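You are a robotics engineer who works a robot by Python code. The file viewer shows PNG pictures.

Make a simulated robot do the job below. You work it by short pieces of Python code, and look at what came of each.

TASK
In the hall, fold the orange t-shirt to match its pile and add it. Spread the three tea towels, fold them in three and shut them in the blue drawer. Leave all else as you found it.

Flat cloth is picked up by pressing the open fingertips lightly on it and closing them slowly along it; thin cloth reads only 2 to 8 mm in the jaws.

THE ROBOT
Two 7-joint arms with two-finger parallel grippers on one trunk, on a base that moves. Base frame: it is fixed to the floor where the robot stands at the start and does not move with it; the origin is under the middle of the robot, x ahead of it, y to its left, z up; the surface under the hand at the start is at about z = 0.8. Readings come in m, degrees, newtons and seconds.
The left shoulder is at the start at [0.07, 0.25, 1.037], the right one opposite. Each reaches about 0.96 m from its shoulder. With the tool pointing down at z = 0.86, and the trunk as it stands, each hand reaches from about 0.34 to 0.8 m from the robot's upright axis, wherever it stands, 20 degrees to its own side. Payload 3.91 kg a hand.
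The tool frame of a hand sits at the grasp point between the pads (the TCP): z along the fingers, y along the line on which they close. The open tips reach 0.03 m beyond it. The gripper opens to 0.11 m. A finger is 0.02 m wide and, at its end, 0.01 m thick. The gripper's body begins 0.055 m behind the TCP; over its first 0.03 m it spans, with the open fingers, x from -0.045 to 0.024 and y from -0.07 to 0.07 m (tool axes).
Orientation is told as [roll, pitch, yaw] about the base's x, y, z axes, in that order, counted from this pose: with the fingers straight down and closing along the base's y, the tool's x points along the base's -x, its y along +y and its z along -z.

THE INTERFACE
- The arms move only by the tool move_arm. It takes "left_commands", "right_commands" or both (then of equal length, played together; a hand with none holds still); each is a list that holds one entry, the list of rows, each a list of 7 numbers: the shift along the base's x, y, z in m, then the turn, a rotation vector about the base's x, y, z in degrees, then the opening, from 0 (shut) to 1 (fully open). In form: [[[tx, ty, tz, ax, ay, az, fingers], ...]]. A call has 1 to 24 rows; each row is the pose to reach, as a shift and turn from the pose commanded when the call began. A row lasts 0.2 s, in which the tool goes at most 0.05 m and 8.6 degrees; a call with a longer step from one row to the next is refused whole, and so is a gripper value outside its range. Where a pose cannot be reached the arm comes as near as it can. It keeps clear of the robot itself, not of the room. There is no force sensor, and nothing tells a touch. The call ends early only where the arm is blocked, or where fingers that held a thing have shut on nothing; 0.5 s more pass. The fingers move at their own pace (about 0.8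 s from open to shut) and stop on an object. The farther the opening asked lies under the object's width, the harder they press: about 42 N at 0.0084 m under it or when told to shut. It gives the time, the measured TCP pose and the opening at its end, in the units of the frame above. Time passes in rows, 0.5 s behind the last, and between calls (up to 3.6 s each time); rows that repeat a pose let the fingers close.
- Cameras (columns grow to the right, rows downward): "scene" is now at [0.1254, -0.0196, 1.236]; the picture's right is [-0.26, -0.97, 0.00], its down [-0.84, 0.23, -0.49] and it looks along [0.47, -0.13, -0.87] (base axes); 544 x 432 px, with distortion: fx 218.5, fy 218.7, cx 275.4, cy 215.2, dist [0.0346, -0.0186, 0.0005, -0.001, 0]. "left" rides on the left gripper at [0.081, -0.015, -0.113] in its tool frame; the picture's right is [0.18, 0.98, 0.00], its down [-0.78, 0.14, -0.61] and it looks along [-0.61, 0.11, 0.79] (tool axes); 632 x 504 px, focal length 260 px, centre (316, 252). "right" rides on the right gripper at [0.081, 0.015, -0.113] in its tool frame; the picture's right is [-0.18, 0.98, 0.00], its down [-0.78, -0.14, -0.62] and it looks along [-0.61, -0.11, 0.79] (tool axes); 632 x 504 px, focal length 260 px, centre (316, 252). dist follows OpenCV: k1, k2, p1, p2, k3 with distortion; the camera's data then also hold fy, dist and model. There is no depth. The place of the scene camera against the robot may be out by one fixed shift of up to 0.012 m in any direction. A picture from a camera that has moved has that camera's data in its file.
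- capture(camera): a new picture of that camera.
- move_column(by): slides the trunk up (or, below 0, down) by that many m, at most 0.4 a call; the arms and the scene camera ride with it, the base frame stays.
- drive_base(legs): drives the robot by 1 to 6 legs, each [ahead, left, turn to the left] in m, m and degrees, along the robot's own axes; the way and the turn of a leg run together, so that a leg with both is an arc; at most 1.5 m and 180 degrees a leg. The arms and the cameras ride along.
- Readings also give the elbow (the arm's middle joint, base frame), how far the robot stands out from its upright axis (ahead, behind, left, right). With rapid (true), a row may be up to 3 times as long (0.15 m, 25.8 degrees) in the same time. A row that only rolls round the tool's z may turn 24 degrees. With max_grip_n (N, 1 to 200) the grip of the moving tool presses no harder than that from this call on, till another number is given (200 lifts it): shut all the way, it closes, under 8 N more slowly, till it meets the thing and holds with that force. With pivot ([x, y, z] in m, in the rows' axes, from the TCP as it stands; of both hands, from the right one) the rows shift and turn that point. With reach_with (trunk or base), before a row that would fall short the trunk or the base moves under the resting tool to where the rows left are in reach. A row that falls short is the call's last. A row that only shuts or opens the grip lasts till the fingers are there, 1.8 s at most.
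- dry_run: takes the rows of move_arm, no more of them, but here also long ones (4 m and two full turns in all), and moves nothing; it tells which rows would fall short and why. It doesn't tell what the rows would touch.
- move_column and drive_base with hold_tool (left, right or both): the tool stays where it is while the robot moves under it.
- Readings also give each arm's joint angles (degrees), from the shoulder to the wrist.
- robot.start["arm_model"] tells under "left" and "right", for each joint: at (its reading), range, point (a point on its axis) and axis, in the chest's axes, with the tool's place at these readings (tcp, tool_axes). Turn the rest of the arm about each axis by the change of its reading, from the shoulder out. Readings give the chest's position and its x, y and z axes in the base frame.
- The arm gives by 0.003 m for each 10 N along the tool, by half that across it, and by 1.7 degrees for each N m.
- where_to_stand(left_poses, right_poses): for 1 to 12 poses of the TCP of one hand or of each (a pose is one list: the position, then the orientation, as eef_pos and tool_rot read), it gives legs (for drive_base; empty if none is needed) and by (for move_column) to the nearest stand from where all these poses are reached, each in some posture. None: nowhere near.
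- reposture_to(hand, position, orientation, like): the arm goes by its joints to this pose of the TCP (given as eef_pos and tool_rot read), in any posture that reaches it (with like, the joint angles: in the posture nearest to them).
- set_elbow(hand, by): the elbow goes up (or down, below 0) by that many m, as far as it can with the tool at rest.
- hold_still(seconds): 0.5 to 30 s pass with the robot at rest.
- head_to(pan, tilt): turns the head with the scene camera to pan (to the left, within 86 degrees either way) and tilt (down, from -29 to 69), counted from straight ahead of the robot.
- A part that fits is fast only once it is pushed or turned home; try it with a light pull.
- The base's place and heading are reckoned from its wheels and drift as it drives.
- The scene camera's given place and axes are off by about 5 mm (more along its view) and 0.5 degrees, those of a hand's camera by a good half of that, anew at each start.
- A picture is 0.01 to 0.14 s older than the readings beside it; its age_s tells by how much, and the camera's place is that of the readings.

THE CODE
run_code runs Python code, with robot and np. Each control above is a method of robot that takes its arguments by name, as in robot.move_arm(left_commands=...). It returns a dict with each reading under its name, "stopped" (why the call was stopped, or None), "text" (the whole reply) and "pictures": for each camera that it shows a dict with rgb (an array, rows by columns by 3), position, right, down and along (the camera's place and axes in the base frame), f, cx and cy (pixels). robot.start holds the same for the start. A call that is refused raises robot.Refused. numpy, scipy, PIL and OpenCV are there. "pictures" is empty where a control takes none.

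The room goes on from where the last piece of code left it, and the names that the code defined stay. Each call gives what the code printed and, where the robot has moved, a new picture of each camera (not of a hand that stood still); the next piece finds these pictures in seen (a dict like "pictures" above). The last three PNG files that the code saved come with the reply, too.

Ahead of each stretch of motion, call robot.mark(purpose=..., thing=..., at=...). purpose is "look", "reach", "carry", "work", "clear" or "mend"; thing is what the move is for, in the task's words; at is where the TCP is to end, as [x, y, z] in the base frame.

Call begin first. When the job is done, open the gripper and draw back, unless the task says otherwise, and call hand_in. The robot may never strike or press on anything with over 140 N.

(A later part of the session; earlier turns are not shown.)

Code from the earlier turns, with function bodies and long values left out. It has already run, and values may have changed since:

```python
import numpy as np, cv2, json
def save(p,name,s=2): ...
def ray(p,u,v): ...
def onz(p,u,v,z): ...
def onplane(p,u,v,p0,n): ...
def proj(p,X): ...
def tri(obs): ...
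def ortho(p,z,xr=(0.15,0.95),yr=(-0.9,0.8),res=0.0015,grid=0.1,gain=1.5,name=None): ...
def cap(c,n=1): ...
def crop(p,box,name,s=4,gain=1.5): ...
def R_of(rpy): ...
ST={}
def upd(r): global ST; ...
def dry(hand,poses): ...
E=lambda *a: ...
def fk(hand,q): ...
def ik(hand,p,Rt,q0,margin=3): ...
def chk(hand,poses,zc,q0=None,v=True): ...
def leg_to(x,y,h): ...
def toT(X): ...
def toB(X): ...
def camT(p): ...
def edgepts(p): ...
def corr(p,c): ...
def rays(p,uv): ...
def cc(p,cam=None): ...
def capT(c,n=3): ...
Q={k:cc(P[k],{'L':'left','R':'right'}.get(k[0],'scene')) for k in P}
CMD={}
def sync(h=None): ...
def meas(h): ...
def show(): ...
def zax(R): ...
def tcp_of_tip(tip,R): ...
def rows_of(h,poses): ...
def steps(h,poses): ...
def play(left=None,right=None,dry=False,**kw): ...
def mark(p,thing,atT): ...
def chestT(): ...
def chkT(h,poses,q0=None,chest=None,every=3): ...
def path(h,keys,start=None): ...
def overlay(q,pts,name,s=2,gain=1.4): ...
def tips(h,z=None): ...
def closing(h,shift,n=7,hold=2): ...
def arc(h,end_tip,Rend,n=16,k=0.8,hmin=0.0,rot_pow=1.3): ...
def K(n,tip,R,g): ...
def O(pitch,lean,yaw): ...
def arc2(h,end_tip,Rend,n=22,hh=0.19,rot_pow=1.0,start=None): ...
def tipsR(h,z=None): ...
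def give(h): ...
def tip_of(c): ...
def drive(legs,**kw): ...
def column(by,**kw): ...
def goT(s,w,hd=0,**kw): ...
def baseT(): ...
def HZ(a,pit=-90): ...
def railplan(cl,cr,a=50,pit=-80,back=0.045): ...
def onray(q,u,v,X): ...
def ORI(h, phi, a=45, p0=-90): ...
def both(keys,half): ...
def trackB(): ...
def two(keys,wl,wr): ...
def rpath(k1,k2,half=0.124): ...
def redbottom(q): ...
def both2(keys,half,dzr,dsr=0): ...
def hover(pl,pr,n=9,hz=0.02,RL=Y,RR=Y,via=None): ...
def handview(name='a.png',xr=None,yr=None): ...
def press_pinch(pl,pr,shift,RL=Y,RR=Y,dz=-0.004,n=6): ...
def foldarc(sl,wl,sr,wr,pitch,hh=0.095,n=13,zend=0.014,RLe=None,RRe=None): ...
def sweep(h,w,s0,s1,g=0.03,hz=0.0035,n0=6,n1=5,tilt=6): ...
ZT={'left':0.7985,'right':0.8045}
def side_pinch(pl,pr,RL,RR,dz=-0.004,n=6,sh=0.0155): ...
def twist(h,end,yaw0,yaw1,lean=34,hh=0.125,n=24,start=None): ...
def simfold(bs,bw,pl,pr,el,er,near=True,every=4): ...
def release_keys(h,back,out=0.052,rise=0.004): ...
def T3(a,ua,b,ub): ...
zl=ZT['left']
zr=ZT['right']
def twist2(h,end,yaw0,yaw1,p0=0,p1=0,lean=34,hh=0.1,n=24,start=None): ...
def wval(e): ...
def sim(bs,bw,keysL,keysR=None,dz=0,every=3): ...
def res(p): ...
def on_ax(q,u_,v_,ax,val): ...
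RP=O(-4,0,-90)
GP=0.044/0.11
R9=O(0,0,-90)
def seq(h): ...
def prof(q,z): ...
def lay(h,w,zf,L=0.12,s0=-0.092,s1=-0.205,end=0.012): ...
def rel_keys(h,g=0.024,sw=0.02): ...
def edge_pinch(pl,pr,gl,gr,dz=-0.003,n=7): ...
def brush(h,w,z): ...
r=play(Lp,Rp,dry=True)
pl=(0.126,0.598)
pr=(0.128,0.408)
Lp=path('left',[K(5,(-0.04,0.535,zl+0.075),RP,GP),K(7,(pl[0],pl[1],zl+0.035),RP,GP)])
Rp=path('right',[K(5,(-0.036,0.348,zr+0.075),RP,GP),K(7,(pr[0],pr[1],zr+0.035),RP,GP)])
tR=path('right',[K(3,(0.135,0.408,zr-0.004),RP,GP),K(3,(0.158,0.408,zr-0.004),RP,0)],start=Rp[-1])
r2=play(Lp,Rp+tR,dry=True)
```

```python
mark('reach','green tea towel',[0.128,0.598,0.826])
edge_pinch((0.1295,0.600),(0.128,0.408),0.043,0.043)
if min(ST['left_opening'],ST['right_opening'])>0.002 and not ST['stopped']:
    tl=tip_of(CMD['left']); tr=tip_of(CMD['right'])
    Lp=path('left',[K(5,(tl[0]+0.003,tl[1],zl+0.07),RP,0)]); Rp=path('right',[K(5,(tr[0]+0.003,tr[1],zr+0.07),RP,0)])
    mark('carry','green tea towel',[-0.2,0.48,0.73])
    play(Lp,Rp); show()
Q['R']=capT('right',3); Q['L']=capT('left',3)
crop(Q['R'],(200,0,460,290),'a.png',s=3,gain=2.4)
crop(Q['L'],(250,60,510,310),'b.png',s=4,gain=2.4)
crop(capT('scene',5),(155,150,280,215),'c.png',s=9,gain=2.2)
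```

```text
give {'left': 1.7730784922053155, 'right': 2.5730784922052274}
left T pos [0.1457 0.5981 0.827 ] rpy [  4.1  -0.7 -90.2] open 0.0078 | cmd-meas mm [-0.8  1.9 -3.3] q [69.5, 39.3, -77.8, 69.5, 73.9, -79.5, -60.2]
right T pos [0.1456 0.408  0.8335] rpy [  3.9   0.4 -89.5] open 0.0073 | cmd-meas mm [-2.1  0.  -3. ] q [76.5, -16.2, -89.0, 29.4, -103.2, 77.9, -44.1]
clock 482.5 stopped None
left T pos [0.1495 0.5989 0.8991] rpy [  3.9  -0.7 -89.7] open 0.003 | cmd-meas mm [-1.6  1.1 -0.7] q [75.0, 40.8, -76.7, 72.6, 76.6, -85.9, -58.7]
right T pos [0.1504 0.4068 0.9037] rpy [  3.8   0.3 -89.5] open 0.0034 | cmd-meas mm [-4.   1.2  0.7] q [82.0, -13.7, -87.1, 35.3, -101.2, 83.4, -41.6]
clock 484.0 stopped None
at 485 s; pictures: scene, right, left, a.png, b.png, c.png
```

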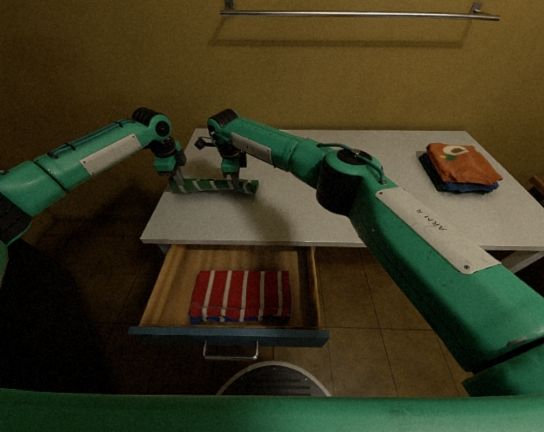

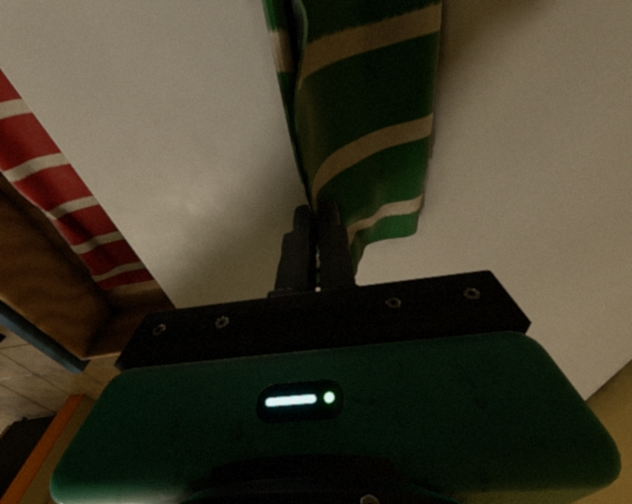

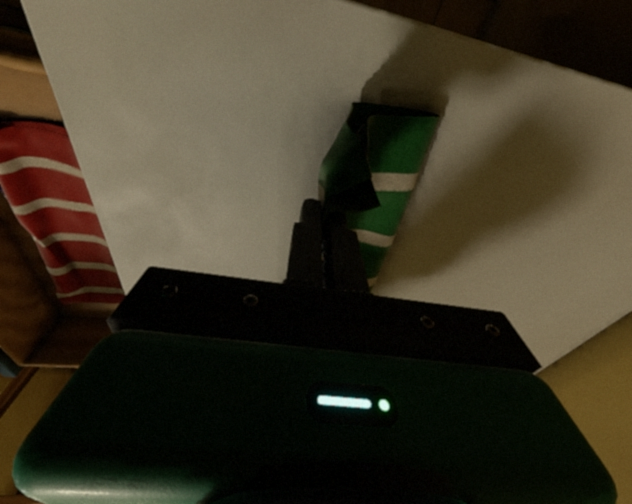

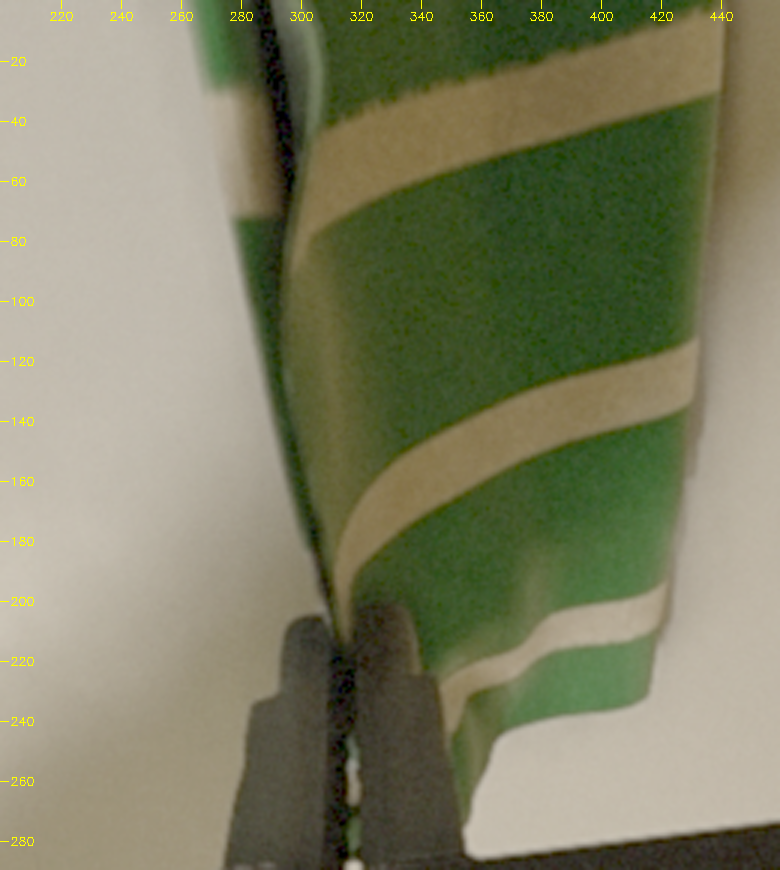

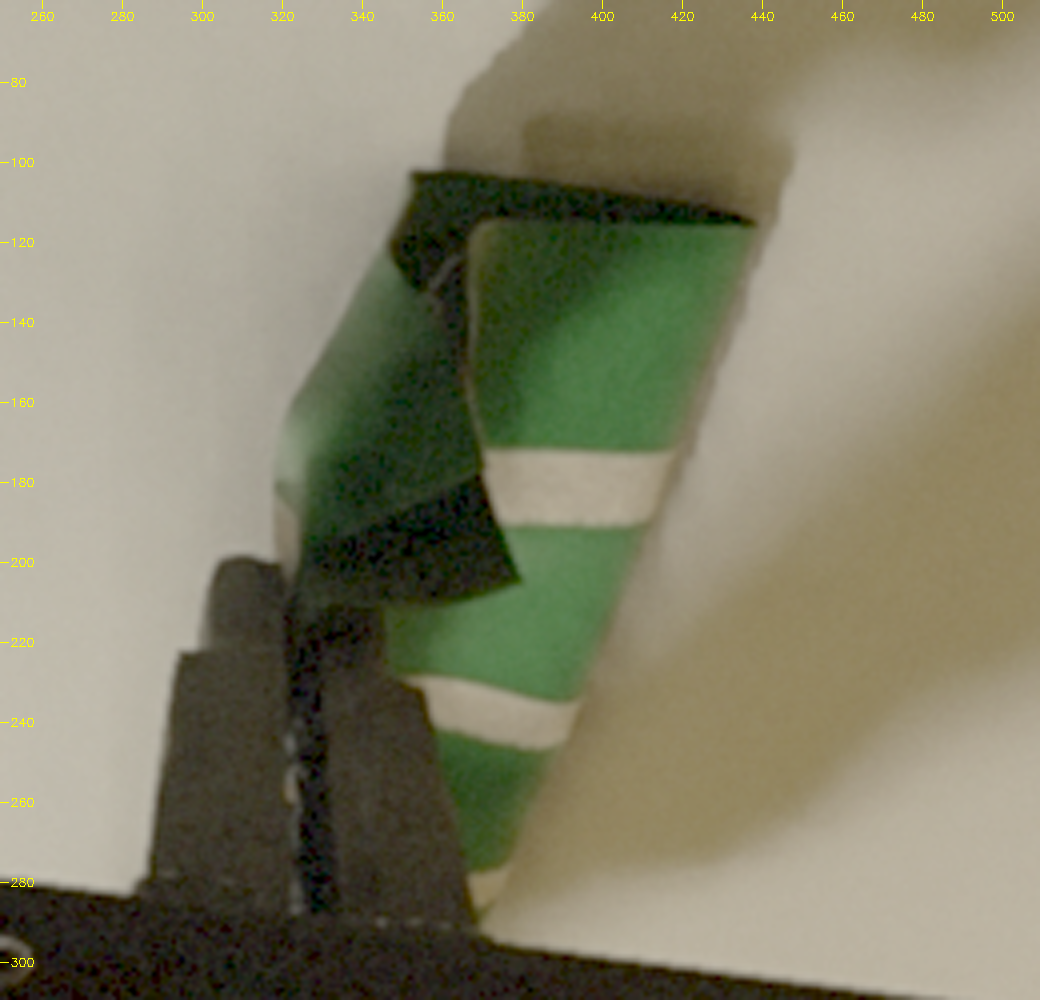

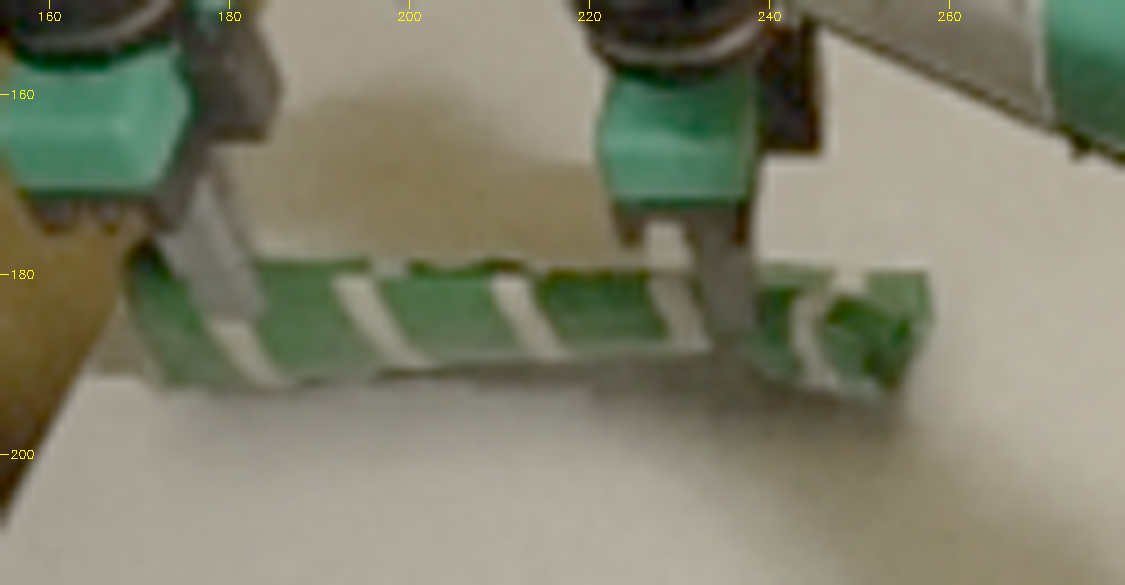

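```python
WL=0.480; WR=0.288
kl=[K(4,(0.135,0.595,zl+0.15),RP,0),K(5,(-0.005,0.54,zl+0.16),R9,0),K(5,(-0.112,WL+0.005,zl+0.14),R9,0),K(4,(-0.125,WL,zl+0.07),R9,0)]
kr=[K(4,(0.136,0.403,zr+0.15),RP,0),K(5,(-0.002,0.348,zr+0.16),R9,0),K(5,(-0.109,WR+0.005,zr+0.14),R9,0),K(4,(-0.122,WR,zr+0.07),R9,0)]
Lp=path('left',kl+lay('left',WL,0.69,L=0.112,s0=-0.095,s1=-0.203,end=0.012)); Rp=path('right',kr+lay('right',WR,0.69,L=0.112,s0=-0.098,s1=-0.206,end=0.012))
r=play(Lp,Rp,dry=True)
if 'every row is in reach' in r['text']:
    mark('carry','green tea towel',Lp[-1][0])
    play(Lp,Rp); show(); e=toT(ST['left_elbow']); print(e,wval(e))
    Q['L']=capT('left',3); Q['R']=capT('right',3); Q['S']=capT('scene',4)
    crop(Q['L'],(150,0,632,300),'a.png',s=2.5,gain=2.6); crop(Q['R'],(150,0,632,300),'b.png',s=2.5,gain=2.6)
```

```text
left 34 rows, max step [0.037 0.8  ]
right 34 rows, max step [0.037 0.8  ]
every row is in reach
left T pos [-0.2014  0.4788  0.7305] rpy [  0.2  -0.8 -89.7] open 0.003 | cmd-meas mm [-1.6  1.2 -1. ] q [51.0, 51.8, -91.5, 124.6, 51.0, -77.5, -12.0]
right T pos [-0.197   0.2869  0.7346] rpy [ -0.2   0.  -89.9] open 0.0034 | cmd-meas mm [-3.   1.1  0.9] q [61.5, 17.8, -101.2, 110.4, -122.7, 82.1, 7.1]
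clock 493.2 stopped None
[-0.2976  0.8285  1.0099] 0.14206674165572655
at 493 s; pictures: scene, right, left, a.png, b.png
```

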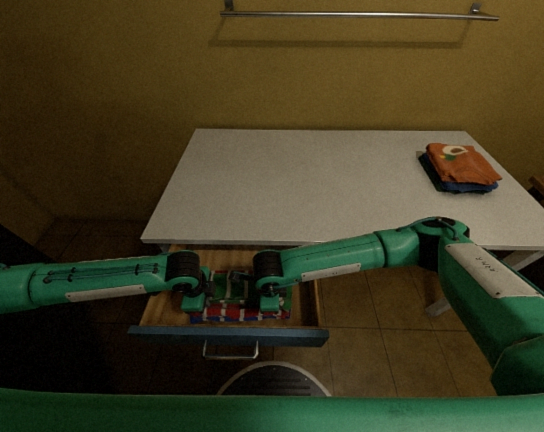

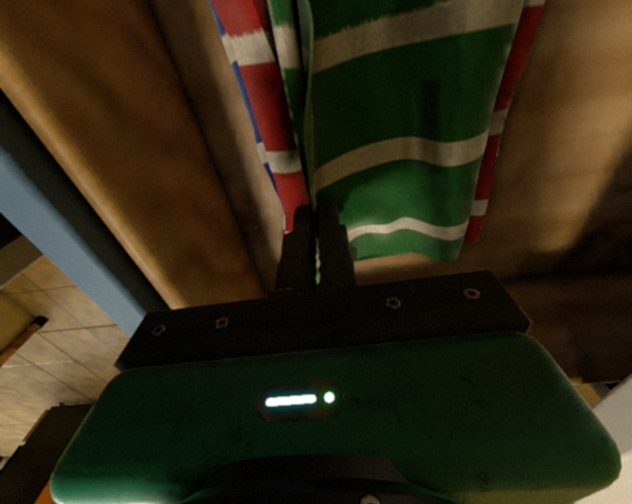

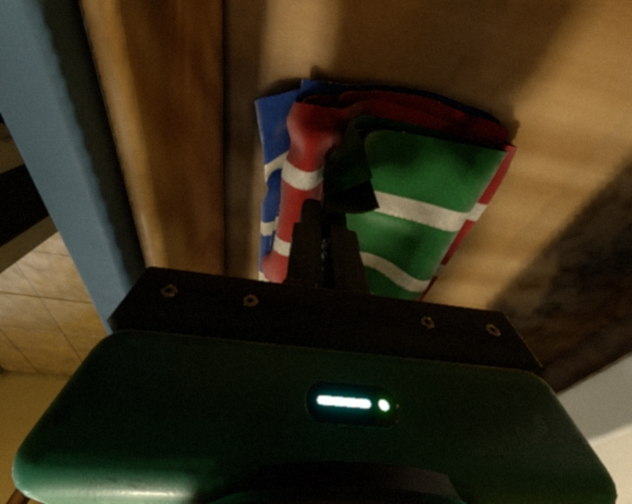

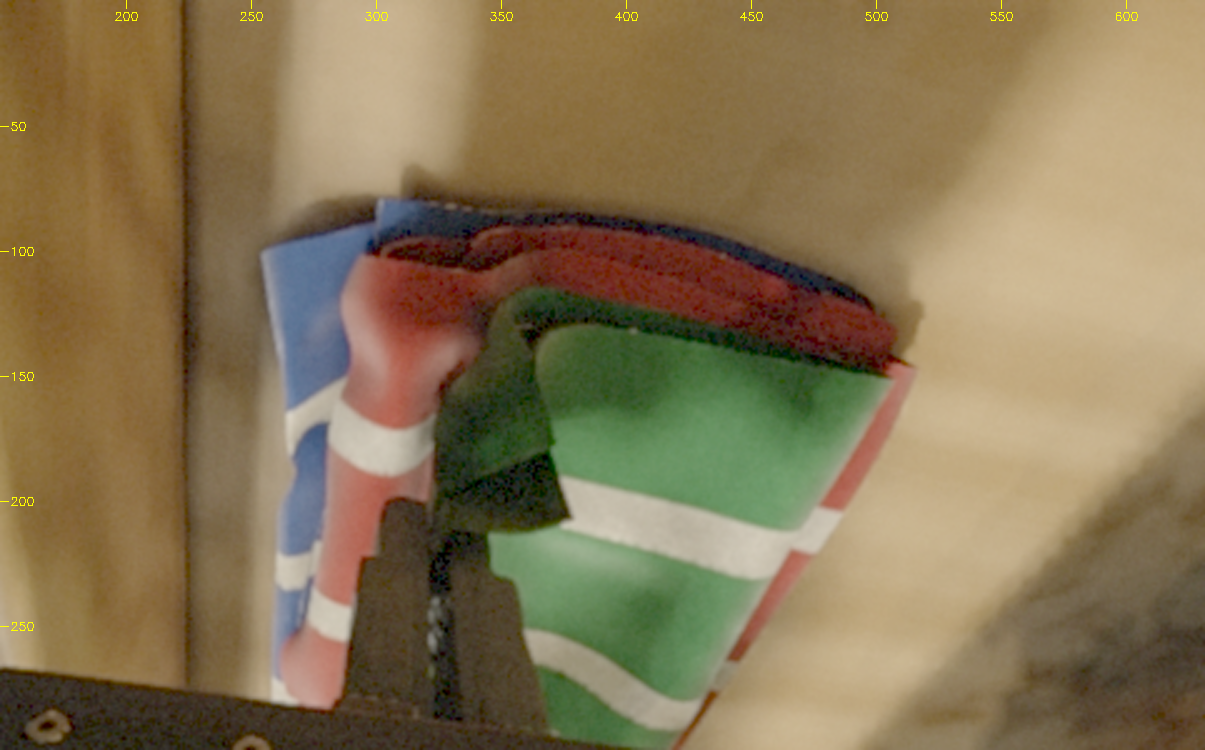

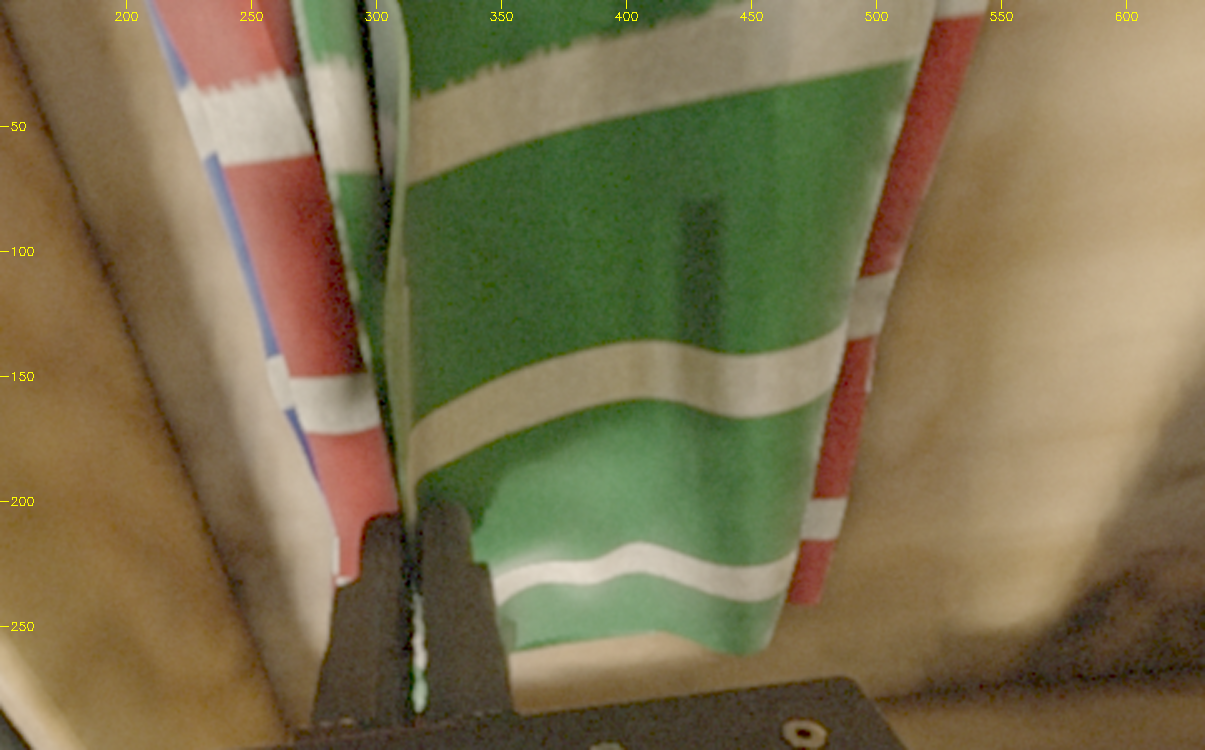

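```python
def rel_keys2(h,g=0.024,sw=0.024):
    t=tip_of(CMD[h]); g_=g/0.11
    return [K(3,t+[-g/2+0.002,0,0.002],O(5,0,-90),g_),K(4,t+[-g/2-sw,0,0.007],O(18,0,-90),g_),K(3,t+[-g/2-sw+0.004,0,0.045],O(14,0,-90),g_),K(3,t+[0.0,0,0.11],O(5,0,-90),g_)]
Lp=path('left',rel_keys2('left')); Rp=path('right',rel_keys2('right'))
r=play(Lp,Rp,dry=True)
if 'every row is in reach' in r['text']:
    mark('clear','green tea towel',Lp[-1][0])
    play(Lp,Rp); show(); e=toT(ST['left_elbow']); print(e,wval(e))
    Q['L']=capT('left',4); Q['R']=capT('right',3); Q['S']=capT('scene',4)
    crop(Q['L'],(220,40,500,300),'a.png',s=4,gain=2.6); crop(Q['R'],(150,0,632,300),'b.png',s=2.5,gain=2.6); crop(Q['S'],(170,250,310,335),'c.png',s=8,gain=2.4)
```

```text
left 13 rows, max step [0.029 3.25 ]
right 13 rows, max step [0.029 3.25 ]
every row is in reach
left T pos [-0.1989  0.4786  0.8409] rpy [ -4.9  -0.6 -89.6] open 0.0239 | cmd-meas mm [-1.5  1.4 -1.5] q [61.1, 53.9, -84.7, 131.8, 69.9, -88.1, -11.7]
right T pos [-0.1938  0.2868  0.8448] rpy [ -5.5   0.2 -89.8] open 0.0242 | cmd-meas mm [-3.6  1.2  0.6] q [69.3, 18.7, -92.4, 116.5, -106.3, 89.8, 7.5]
clock 496.3 stopped None
[-0.2808  0.8379  1.055 ] 0.14679968368822208
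at 496 s; pictures: scene, right, left, a.png, b.png, c.png
```

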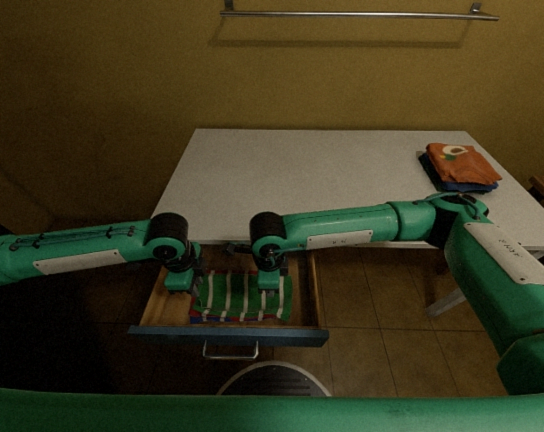

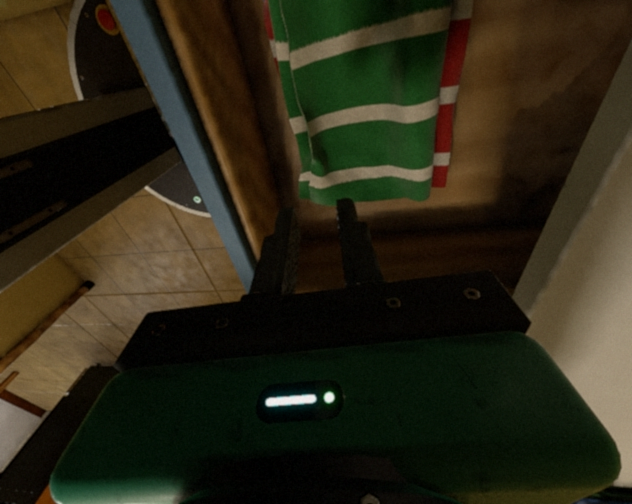

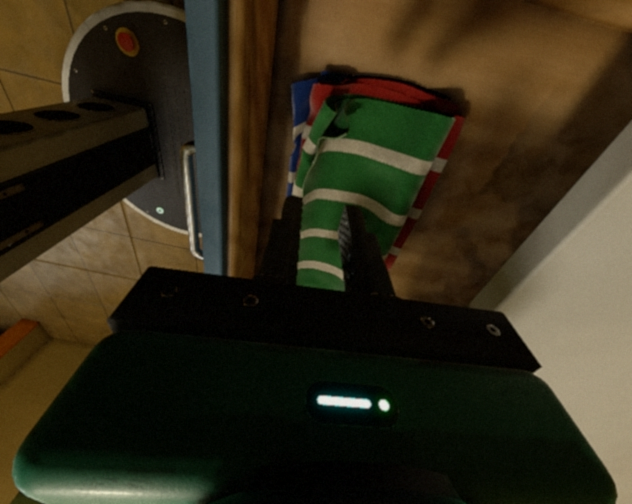

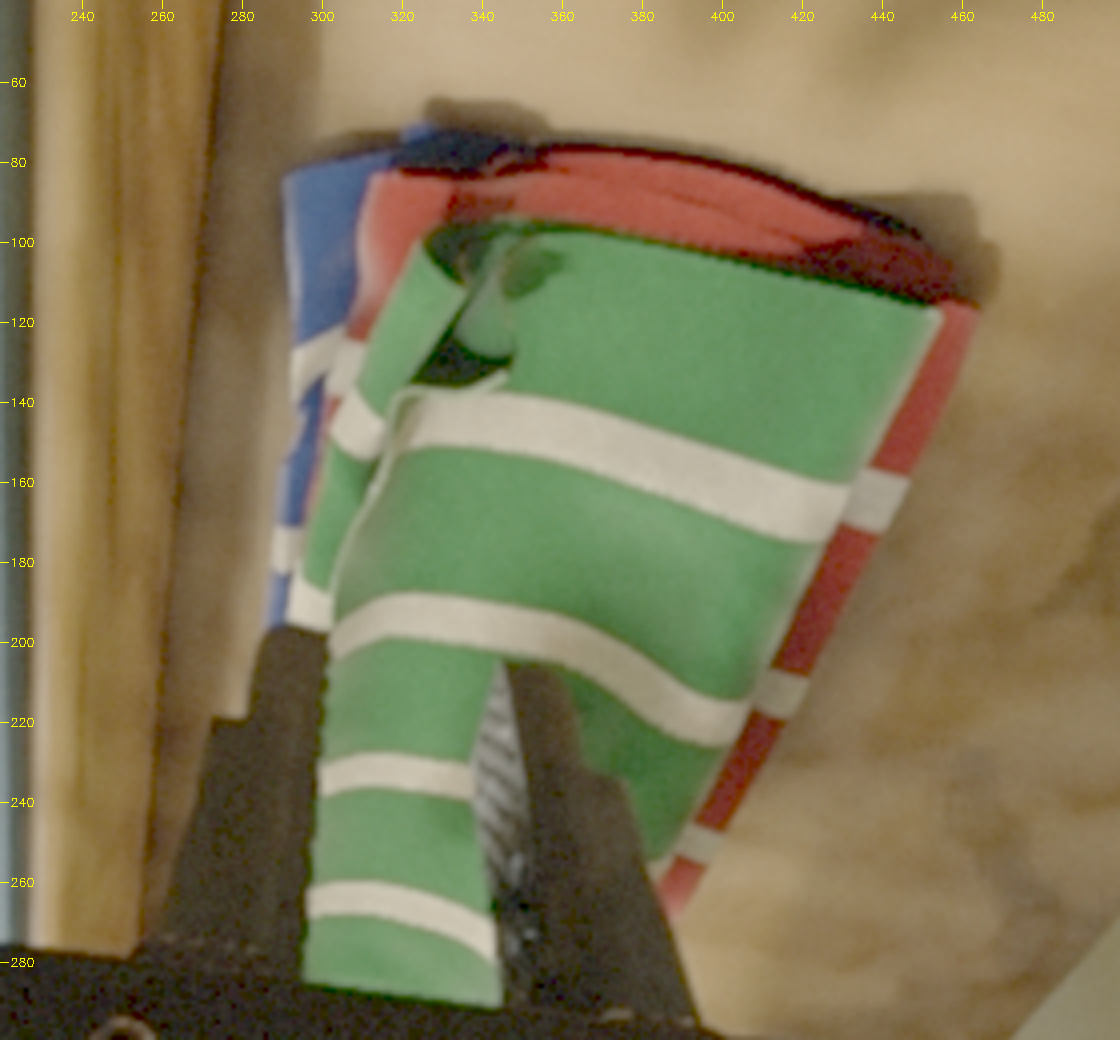

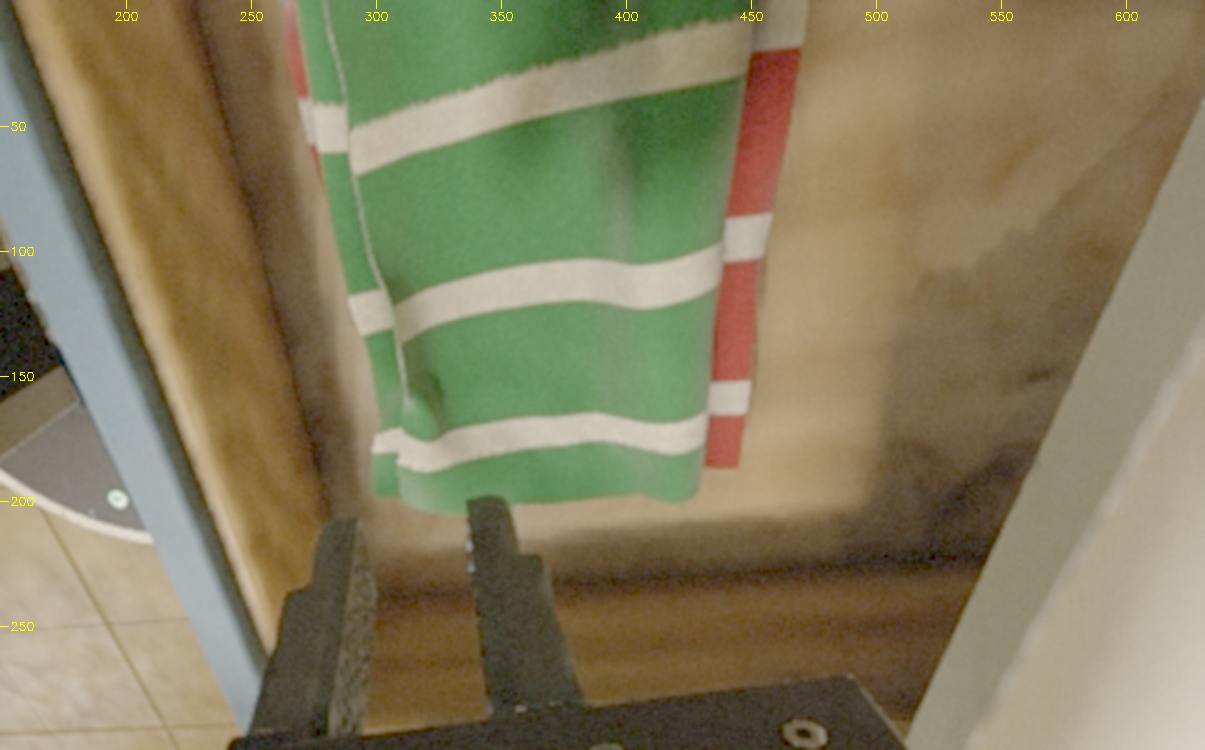

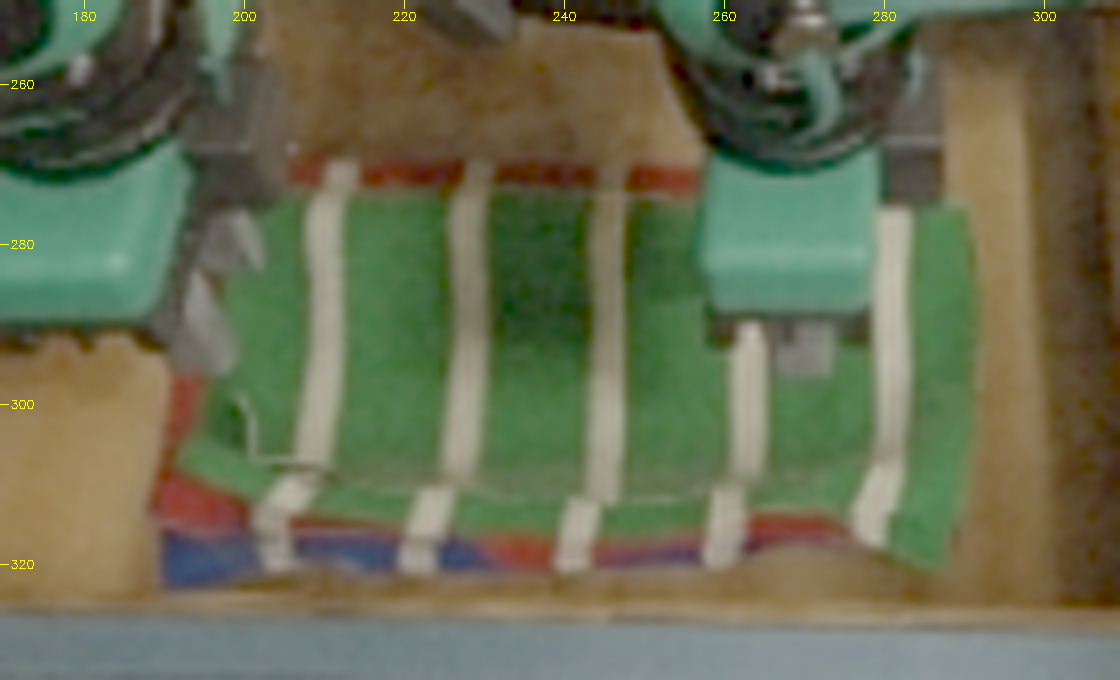

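```python
dz=zl-0.801
Lp=path('left',[K(4,(-0.158,0.500,0.735+dz),O(5,0,-90),0),K(2,(-0.166,0.503,0.702+dz),O(10,0,-90),0),K(7,(-0.236,0.528,0.700+dz),O(22,0,-90),0),K(3,(-0.232,0.52,0.75+dz),O(16,0,-90),0),K(3,(-0.205,0.48,0.81+dz),O(5,0,-90),0)])
r=play(Lp,None,dry=True)
if 'every row is in reach' in r['text']:
    mark('mend','green tea towel',Lp[12][0])
    play(Lp,None); show(); e=toT(ST['left_elbow']); print(e,wval(e))
    Q['L']=capT('left',4); Q['S']=capT('scene',4)
    crop(Q['L'],(220,40,500,300),'a.png',s=4,gain=2.6); crop(Q['S'],(170,250,310,335),'c.png',s=8,gain=2.4)
```

```text
left 19 rows, max step [0.031 3.667]
every row is in reach
left T pos [-0.2007  0.4784  0.8381] rpy [ -4.7  -0.3 -89.6] open 0.0 | cmd-meas mm [-1.7  1.6 -0.7] q [61.1, 53.7, -85.5, 132.0, 69.3, -88.0, -11.3]
right T pos [-0.1939  0.2866  0.845 ] rpy [ -5.5   0.2 -89.8] open 0.0242 | cmd-meas mm [-3.5  1.4  0.4] q [69.3, 18.7, -92.4, 116.5, -106.3, 89.8, 7.5]
clock 501.1 stopped None
[-0.2799  0.8366  1.0549] 0.14834121455873622
at 501 s; pictures: scene, left, a.png, c.png
```

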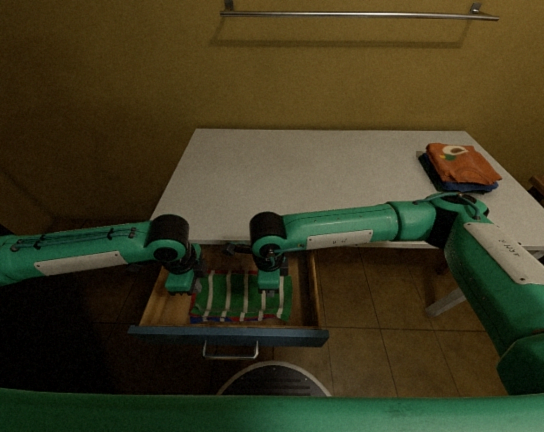

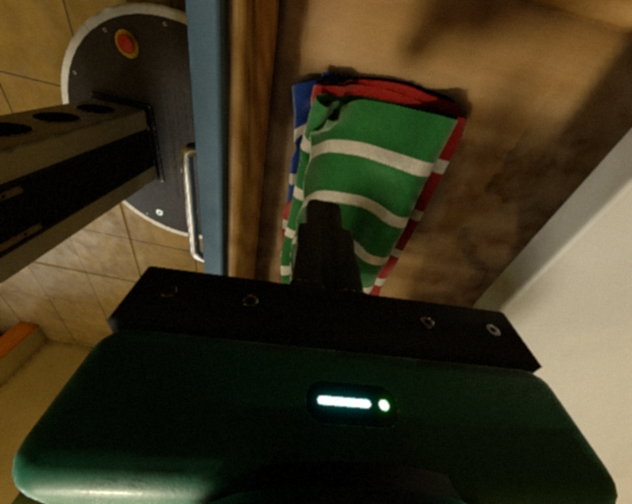

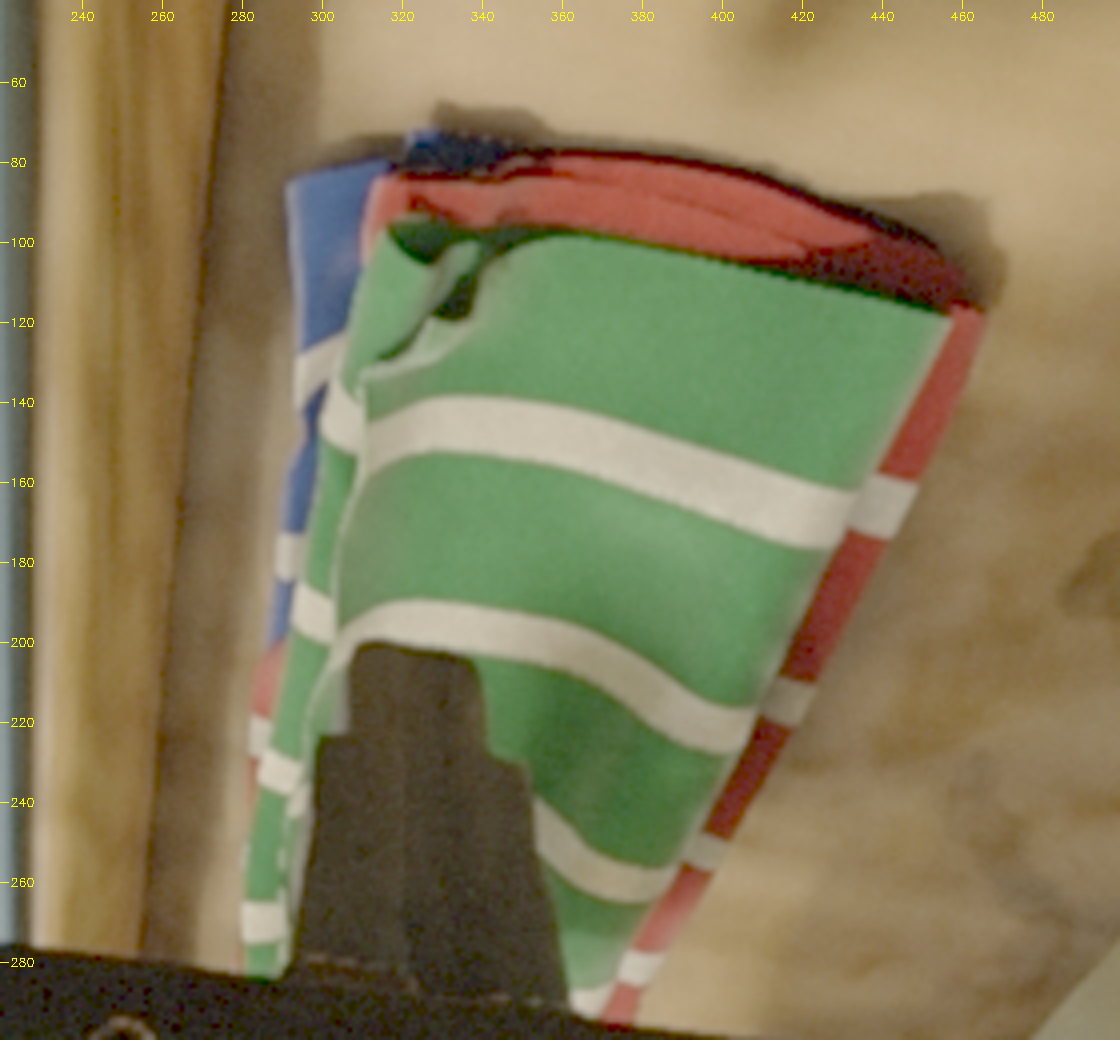

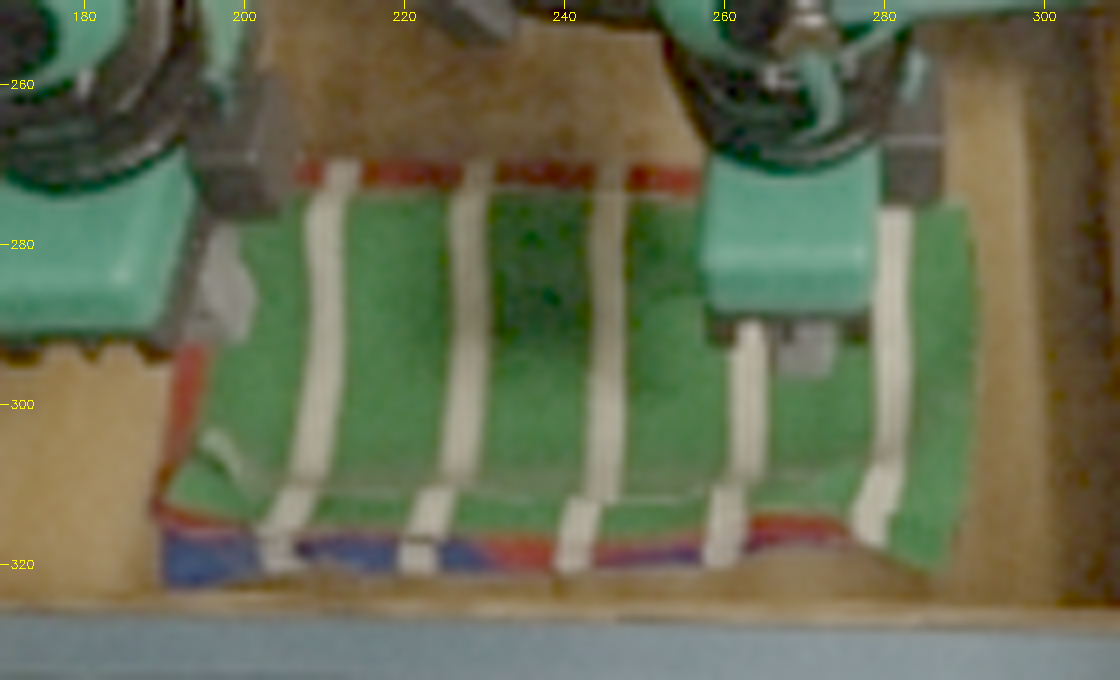

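```python
Q['R']=capT('right',3)
for nm,obs in [('corner',[(Q['L'],310.5,133),(Q['S'],200,309)]),
 ('top edge str1',[(Q['L'],310,151),(Q['S'],207.5,310)]),
 ('top edge str2',[(Q['L'],303,200),(Q['S'],226.5,310.5)]),
 ('fold str1',[(Q['L'],300,143),(Q['S'],205,316)]),
 ('fold str2',[(Q['L'],293,190),(Q['S'],222.5,316.5)]),
 ('far str1',[(Q['L'],429,169),(Q['S'],210.5,273.5)]),
 ('far str2',[(Q['L'],405,221),(Q['S'],228,273.5)]),
 ('far str2 LR?',[(Q['L'],387,261),(Q['R'],447,20)]),
 ('top edge str3 R-S',[(Q['R'],290,60),(Q['S'],245,311.5)]),
 ('top edge str3 L-R',[(Q['R'],290,60),(Q['L'],295,240)]),
 ('fold str3 L-R',[(Q['R'],276,49),(Q['L'],284,232)]),
 ]:
    X,e=tri(obs); print(nm,X.round(4),np.round(e,4))
ortho(Q['S'],0.70,xr=(-0.30,-0.04),yr=(0.15,0.6),res=0.0004,grid=0.05,gain=2.2,name='c.png')
```

```text
corner [-0.22    0.4996  0.7025] [0.0009 0.0009]
top edge str1 [-0.2186  0.4802  0.6899] [0.0003 0.0003]
top edge str2 [-0.2178  0.4231  0.6846] [0.0007 0.0007]
fold str1 [-0.232   0.4849  0.6836] [0.0018 0.0018]
fold str2 [-0.2326  0.4324  0.682 ] [0.0024 0.0024]
far str1 [-0.103   0.4916  0.6987] [0.0014 0.0014]
far str2 [-0.1035  0.4327  0.7007] [0.0019 0.0019]
far str2 LR? [-0.0986  0.3729  0.7006] [0.0014 0.0014]
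top edge str3 R-S [-0.2181  0.3692  0.6724] [0.0011 0.0011]
top edge str3 L-R [-0.2164  0.37    0.6915] [0.0015 0.0015]
fold str3 L-R [-0.229   0.3786  0.6904] [0.0042 0.0042]
at 501 s; pictures: c.png
```

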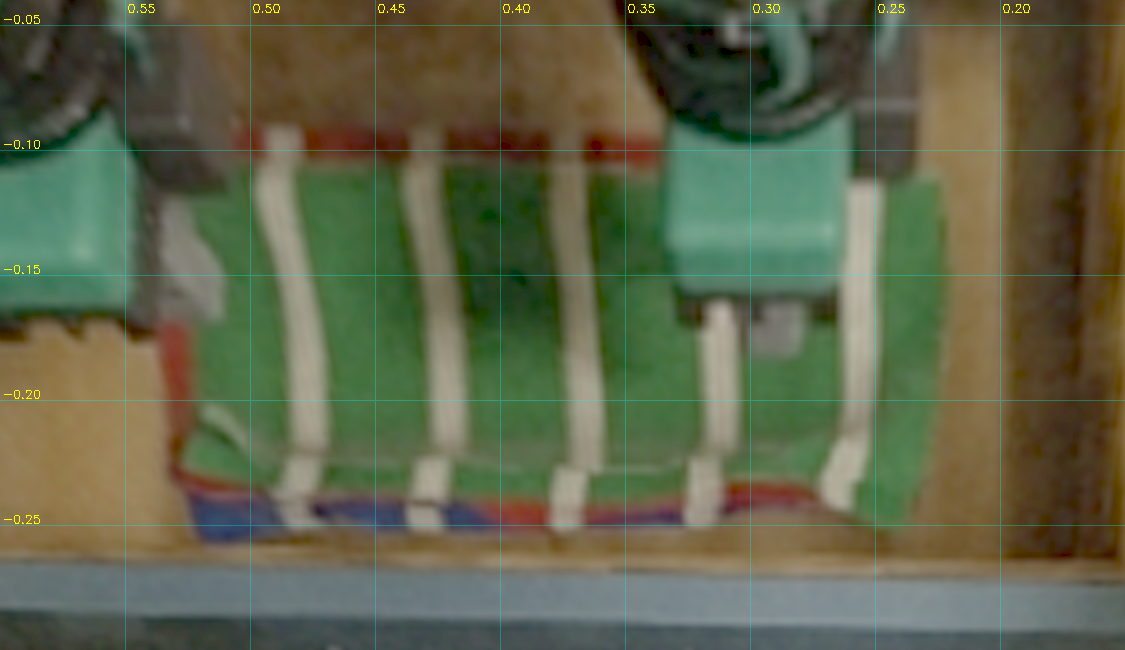

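```python
Q['R']=capT('right',3)
# front's outer top edge and table edge in the right camera
crop(Q['R'],(0,0,632,320),'a.png',s=2,gain=2.4)
for uv in [(116,0),(243,290)]: print('front outer top',on_ax(Q['R'],*uv,2,0.773).round(4))
for uv in [(632,168),(545,322)]: print('table edge',on_ax(Q['R'],*uv,2,0.804).round(4))
WP=0.295
kr=[K(4,(-0.30,WP,0.812),O(8,0,-90),0),K(2,(-0.338,WP,0.79),O(4,0,-90),0),K(3,(-0.338,WP,0.73),O(-6,0,-90),0)]
Rp=path('right',kr)
R2p=path('right',[K(13,(-0.062,WP-0.003,0.724),O(-55,0,-90),0)],start=Rp[-1])
Lp=path('left',[K(9,(-0.12,0.54,0.90),O(0,0,-90),1.0)])
r=play(Lp,Rp+R2p,dry=True); chkT('right',Rp+R2p,every=3); chkT('left',Lp,every=4)
```

```text
front outer top [-0.2867  0.4116  0.773 ]
front outer top [-0.2955  0.1893  0.773 ]
table edge [-0.0256  0.2946  0.804 ]
table edge [-0.0253  0.1641  0.804 ]
left 22 rows, max step [0.02  0.556]
right 22 rows, max step [0.029 3.769]
every row is in reach
right 0 [-0.21  0.29  0.84] err 0.0 0.0 [  69.   18.  -93.  118. -107.   90.   10.] elb [-0.15 -0.08  1.03]
right 3 [-0.3   0.3   0.84] err 0.0 0.0 [  65.   15.  -96.  126. -109.   92.   21.] elb [-0.15 -0.06  1.01]
right 6 [-0.34  0.3   0.8 ] err 0.0 0.0 [  61.   11. -105.  129. -124.   93.   30.] elb [-0.16 -0.03  0.98]
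right 9 [-0.33  0.29  0.76] err 0.0 0.0 [  59.    9. -112.  127. -138.   94.   34.] elb [-0.17 -0.02  0.97]
right 12 [-0.27  0.29  0.75] err 0.0 0.0 [  63.   10. -115.  124. -146.   95.   33.] elb [-0.16 -0.02  0.99]
right 15 [-0.2   0.29  0.75] err 0.0 0.0 [  67.   10. -118.  119. -154.   92.   31.] elb [-0.15 -0.03  1.01]
right 18 [-0.13  0.29  0.74] err 0.0 0.0 [  72.    8. -124.  112. -161.   88.   35.] elb [-0.13 -0.02  1.04]
right 21 [-0.09  0.29  0.74] err 0.0 0.0 [  82.   -2. -139.  106. -161.   86.   51.] elb [-0.11  0.06  1.11]
left 0 [-0.2   0.48  0.84] err 0.0 0.0 [ 62.  54. -85. 131.  70. -88. -13.] elb [-0.28  0.84  1.06]
left 4 [-0.15  0.52  0.89] err 0.0 0.0 [ 67.  58. -81. 129.  76. -90. -20.] elb [-0.29  0.86  1.09]
left 8 [-0.12  0.54  0.93] err 0.0 0.0 [ 71.  60. -78. 126.  80. -92. -25.] elb [-0.3   0.87  1.11]
at 501 s; pictures: scene, a.png
```

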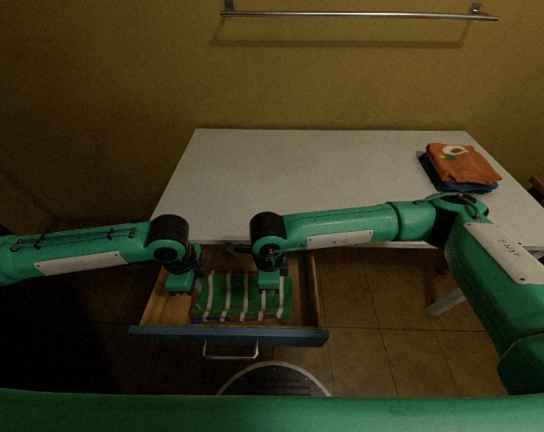

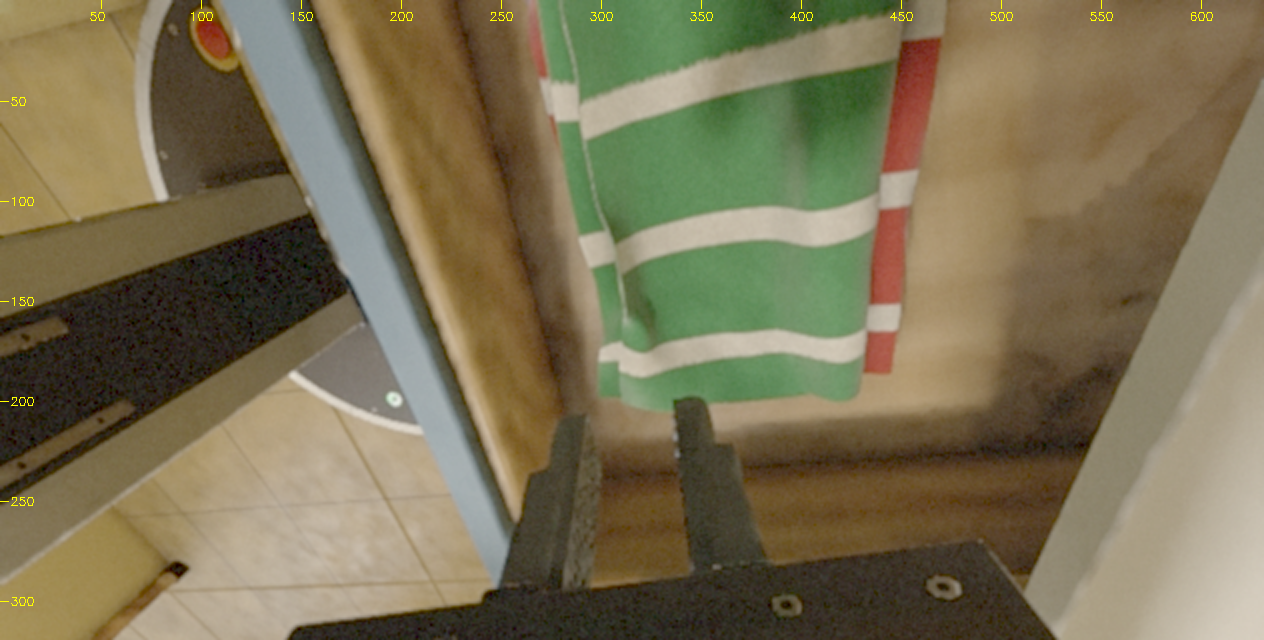

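```python
for uv in [(632,128),(542,322)]: print('table top edge',on_ax(Q['R'],*uv,2,0.804).round(4))
for uv in [(630,40),(512,290)]: print('table low edge',on_ax(Q['R'],*uv,2,0.776).round(4))
kr=[K(4,(-0.295,WP,0.812),O(8,0,-90),0),K(2,(-0.332,WP,0.79),O(4,0,-90),0),K(3,(-0.332,WP,0.73),O(-6,0,-90),0)]
Rp=path('right',kr)
R2p=path('right',[K(14,(-0.058,WP-0.003,0.720),O(-48,0,-90),0)],start=Rp[-1])
r=play(Lp,Rp+R2p,dry=True)
if 'every row is in reach' in r['text']:
    mark('reach','blue drawer',Rp[-1][0])
    play(Lp,Rp)
    mark('work','blue drawer',R2p[-1][0])
    play(None,R2p); show(); e=toT(ST['left_elbow']); print(e,wval(e))
    Q['R']=capT('right',3); Q['S']=capT('scene',4); Q['L']=capT('left',2)
    crop(Q['R'],(150,0,632,320),'a.png',s=2.5,gain=2.4); crop(Q['S'],(130,215,350,300),'c.png',s=6,gain=2.4)
```

```text
table top edge [-0.0354  0.3159  0.804 ]
table top edge [-0.0275  0.1642  0.804 ]
table low edge [-0.0317  0.3492  0.776 ]
table low edge [-0.0397  0.1738  0.776 ]
left 23 rows, max step [0.02  0.556]
right 23 rows, max step [0.028 3.333]
every row is in reach
left T pos [-0.1185  0.5395  0.9306] rpy [  0.1  -0.7 -89.8] open 0.1099 | cmd-meas mm [-1.5  0.5 -0.6] q [70.6, 60.7, -76.7, 126.2, 80.2, -91.8, -25.1]
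right T pos [-0.0766  0.2909  0.7398] rpy [ 47.7  -0.2 -89.8] open 0.0 | cmd-meas mm [-3.7  1.1  0.3] q [73.4, 8.8, -124.0, 106.1, -163.9, 84.3, 33.2]
clock 506.6 stopped None
[-0.2997  0.8662  1.1102] 0.11335078030750384
at 507 s; pictures: scene, right, left, a.png, c.png
```

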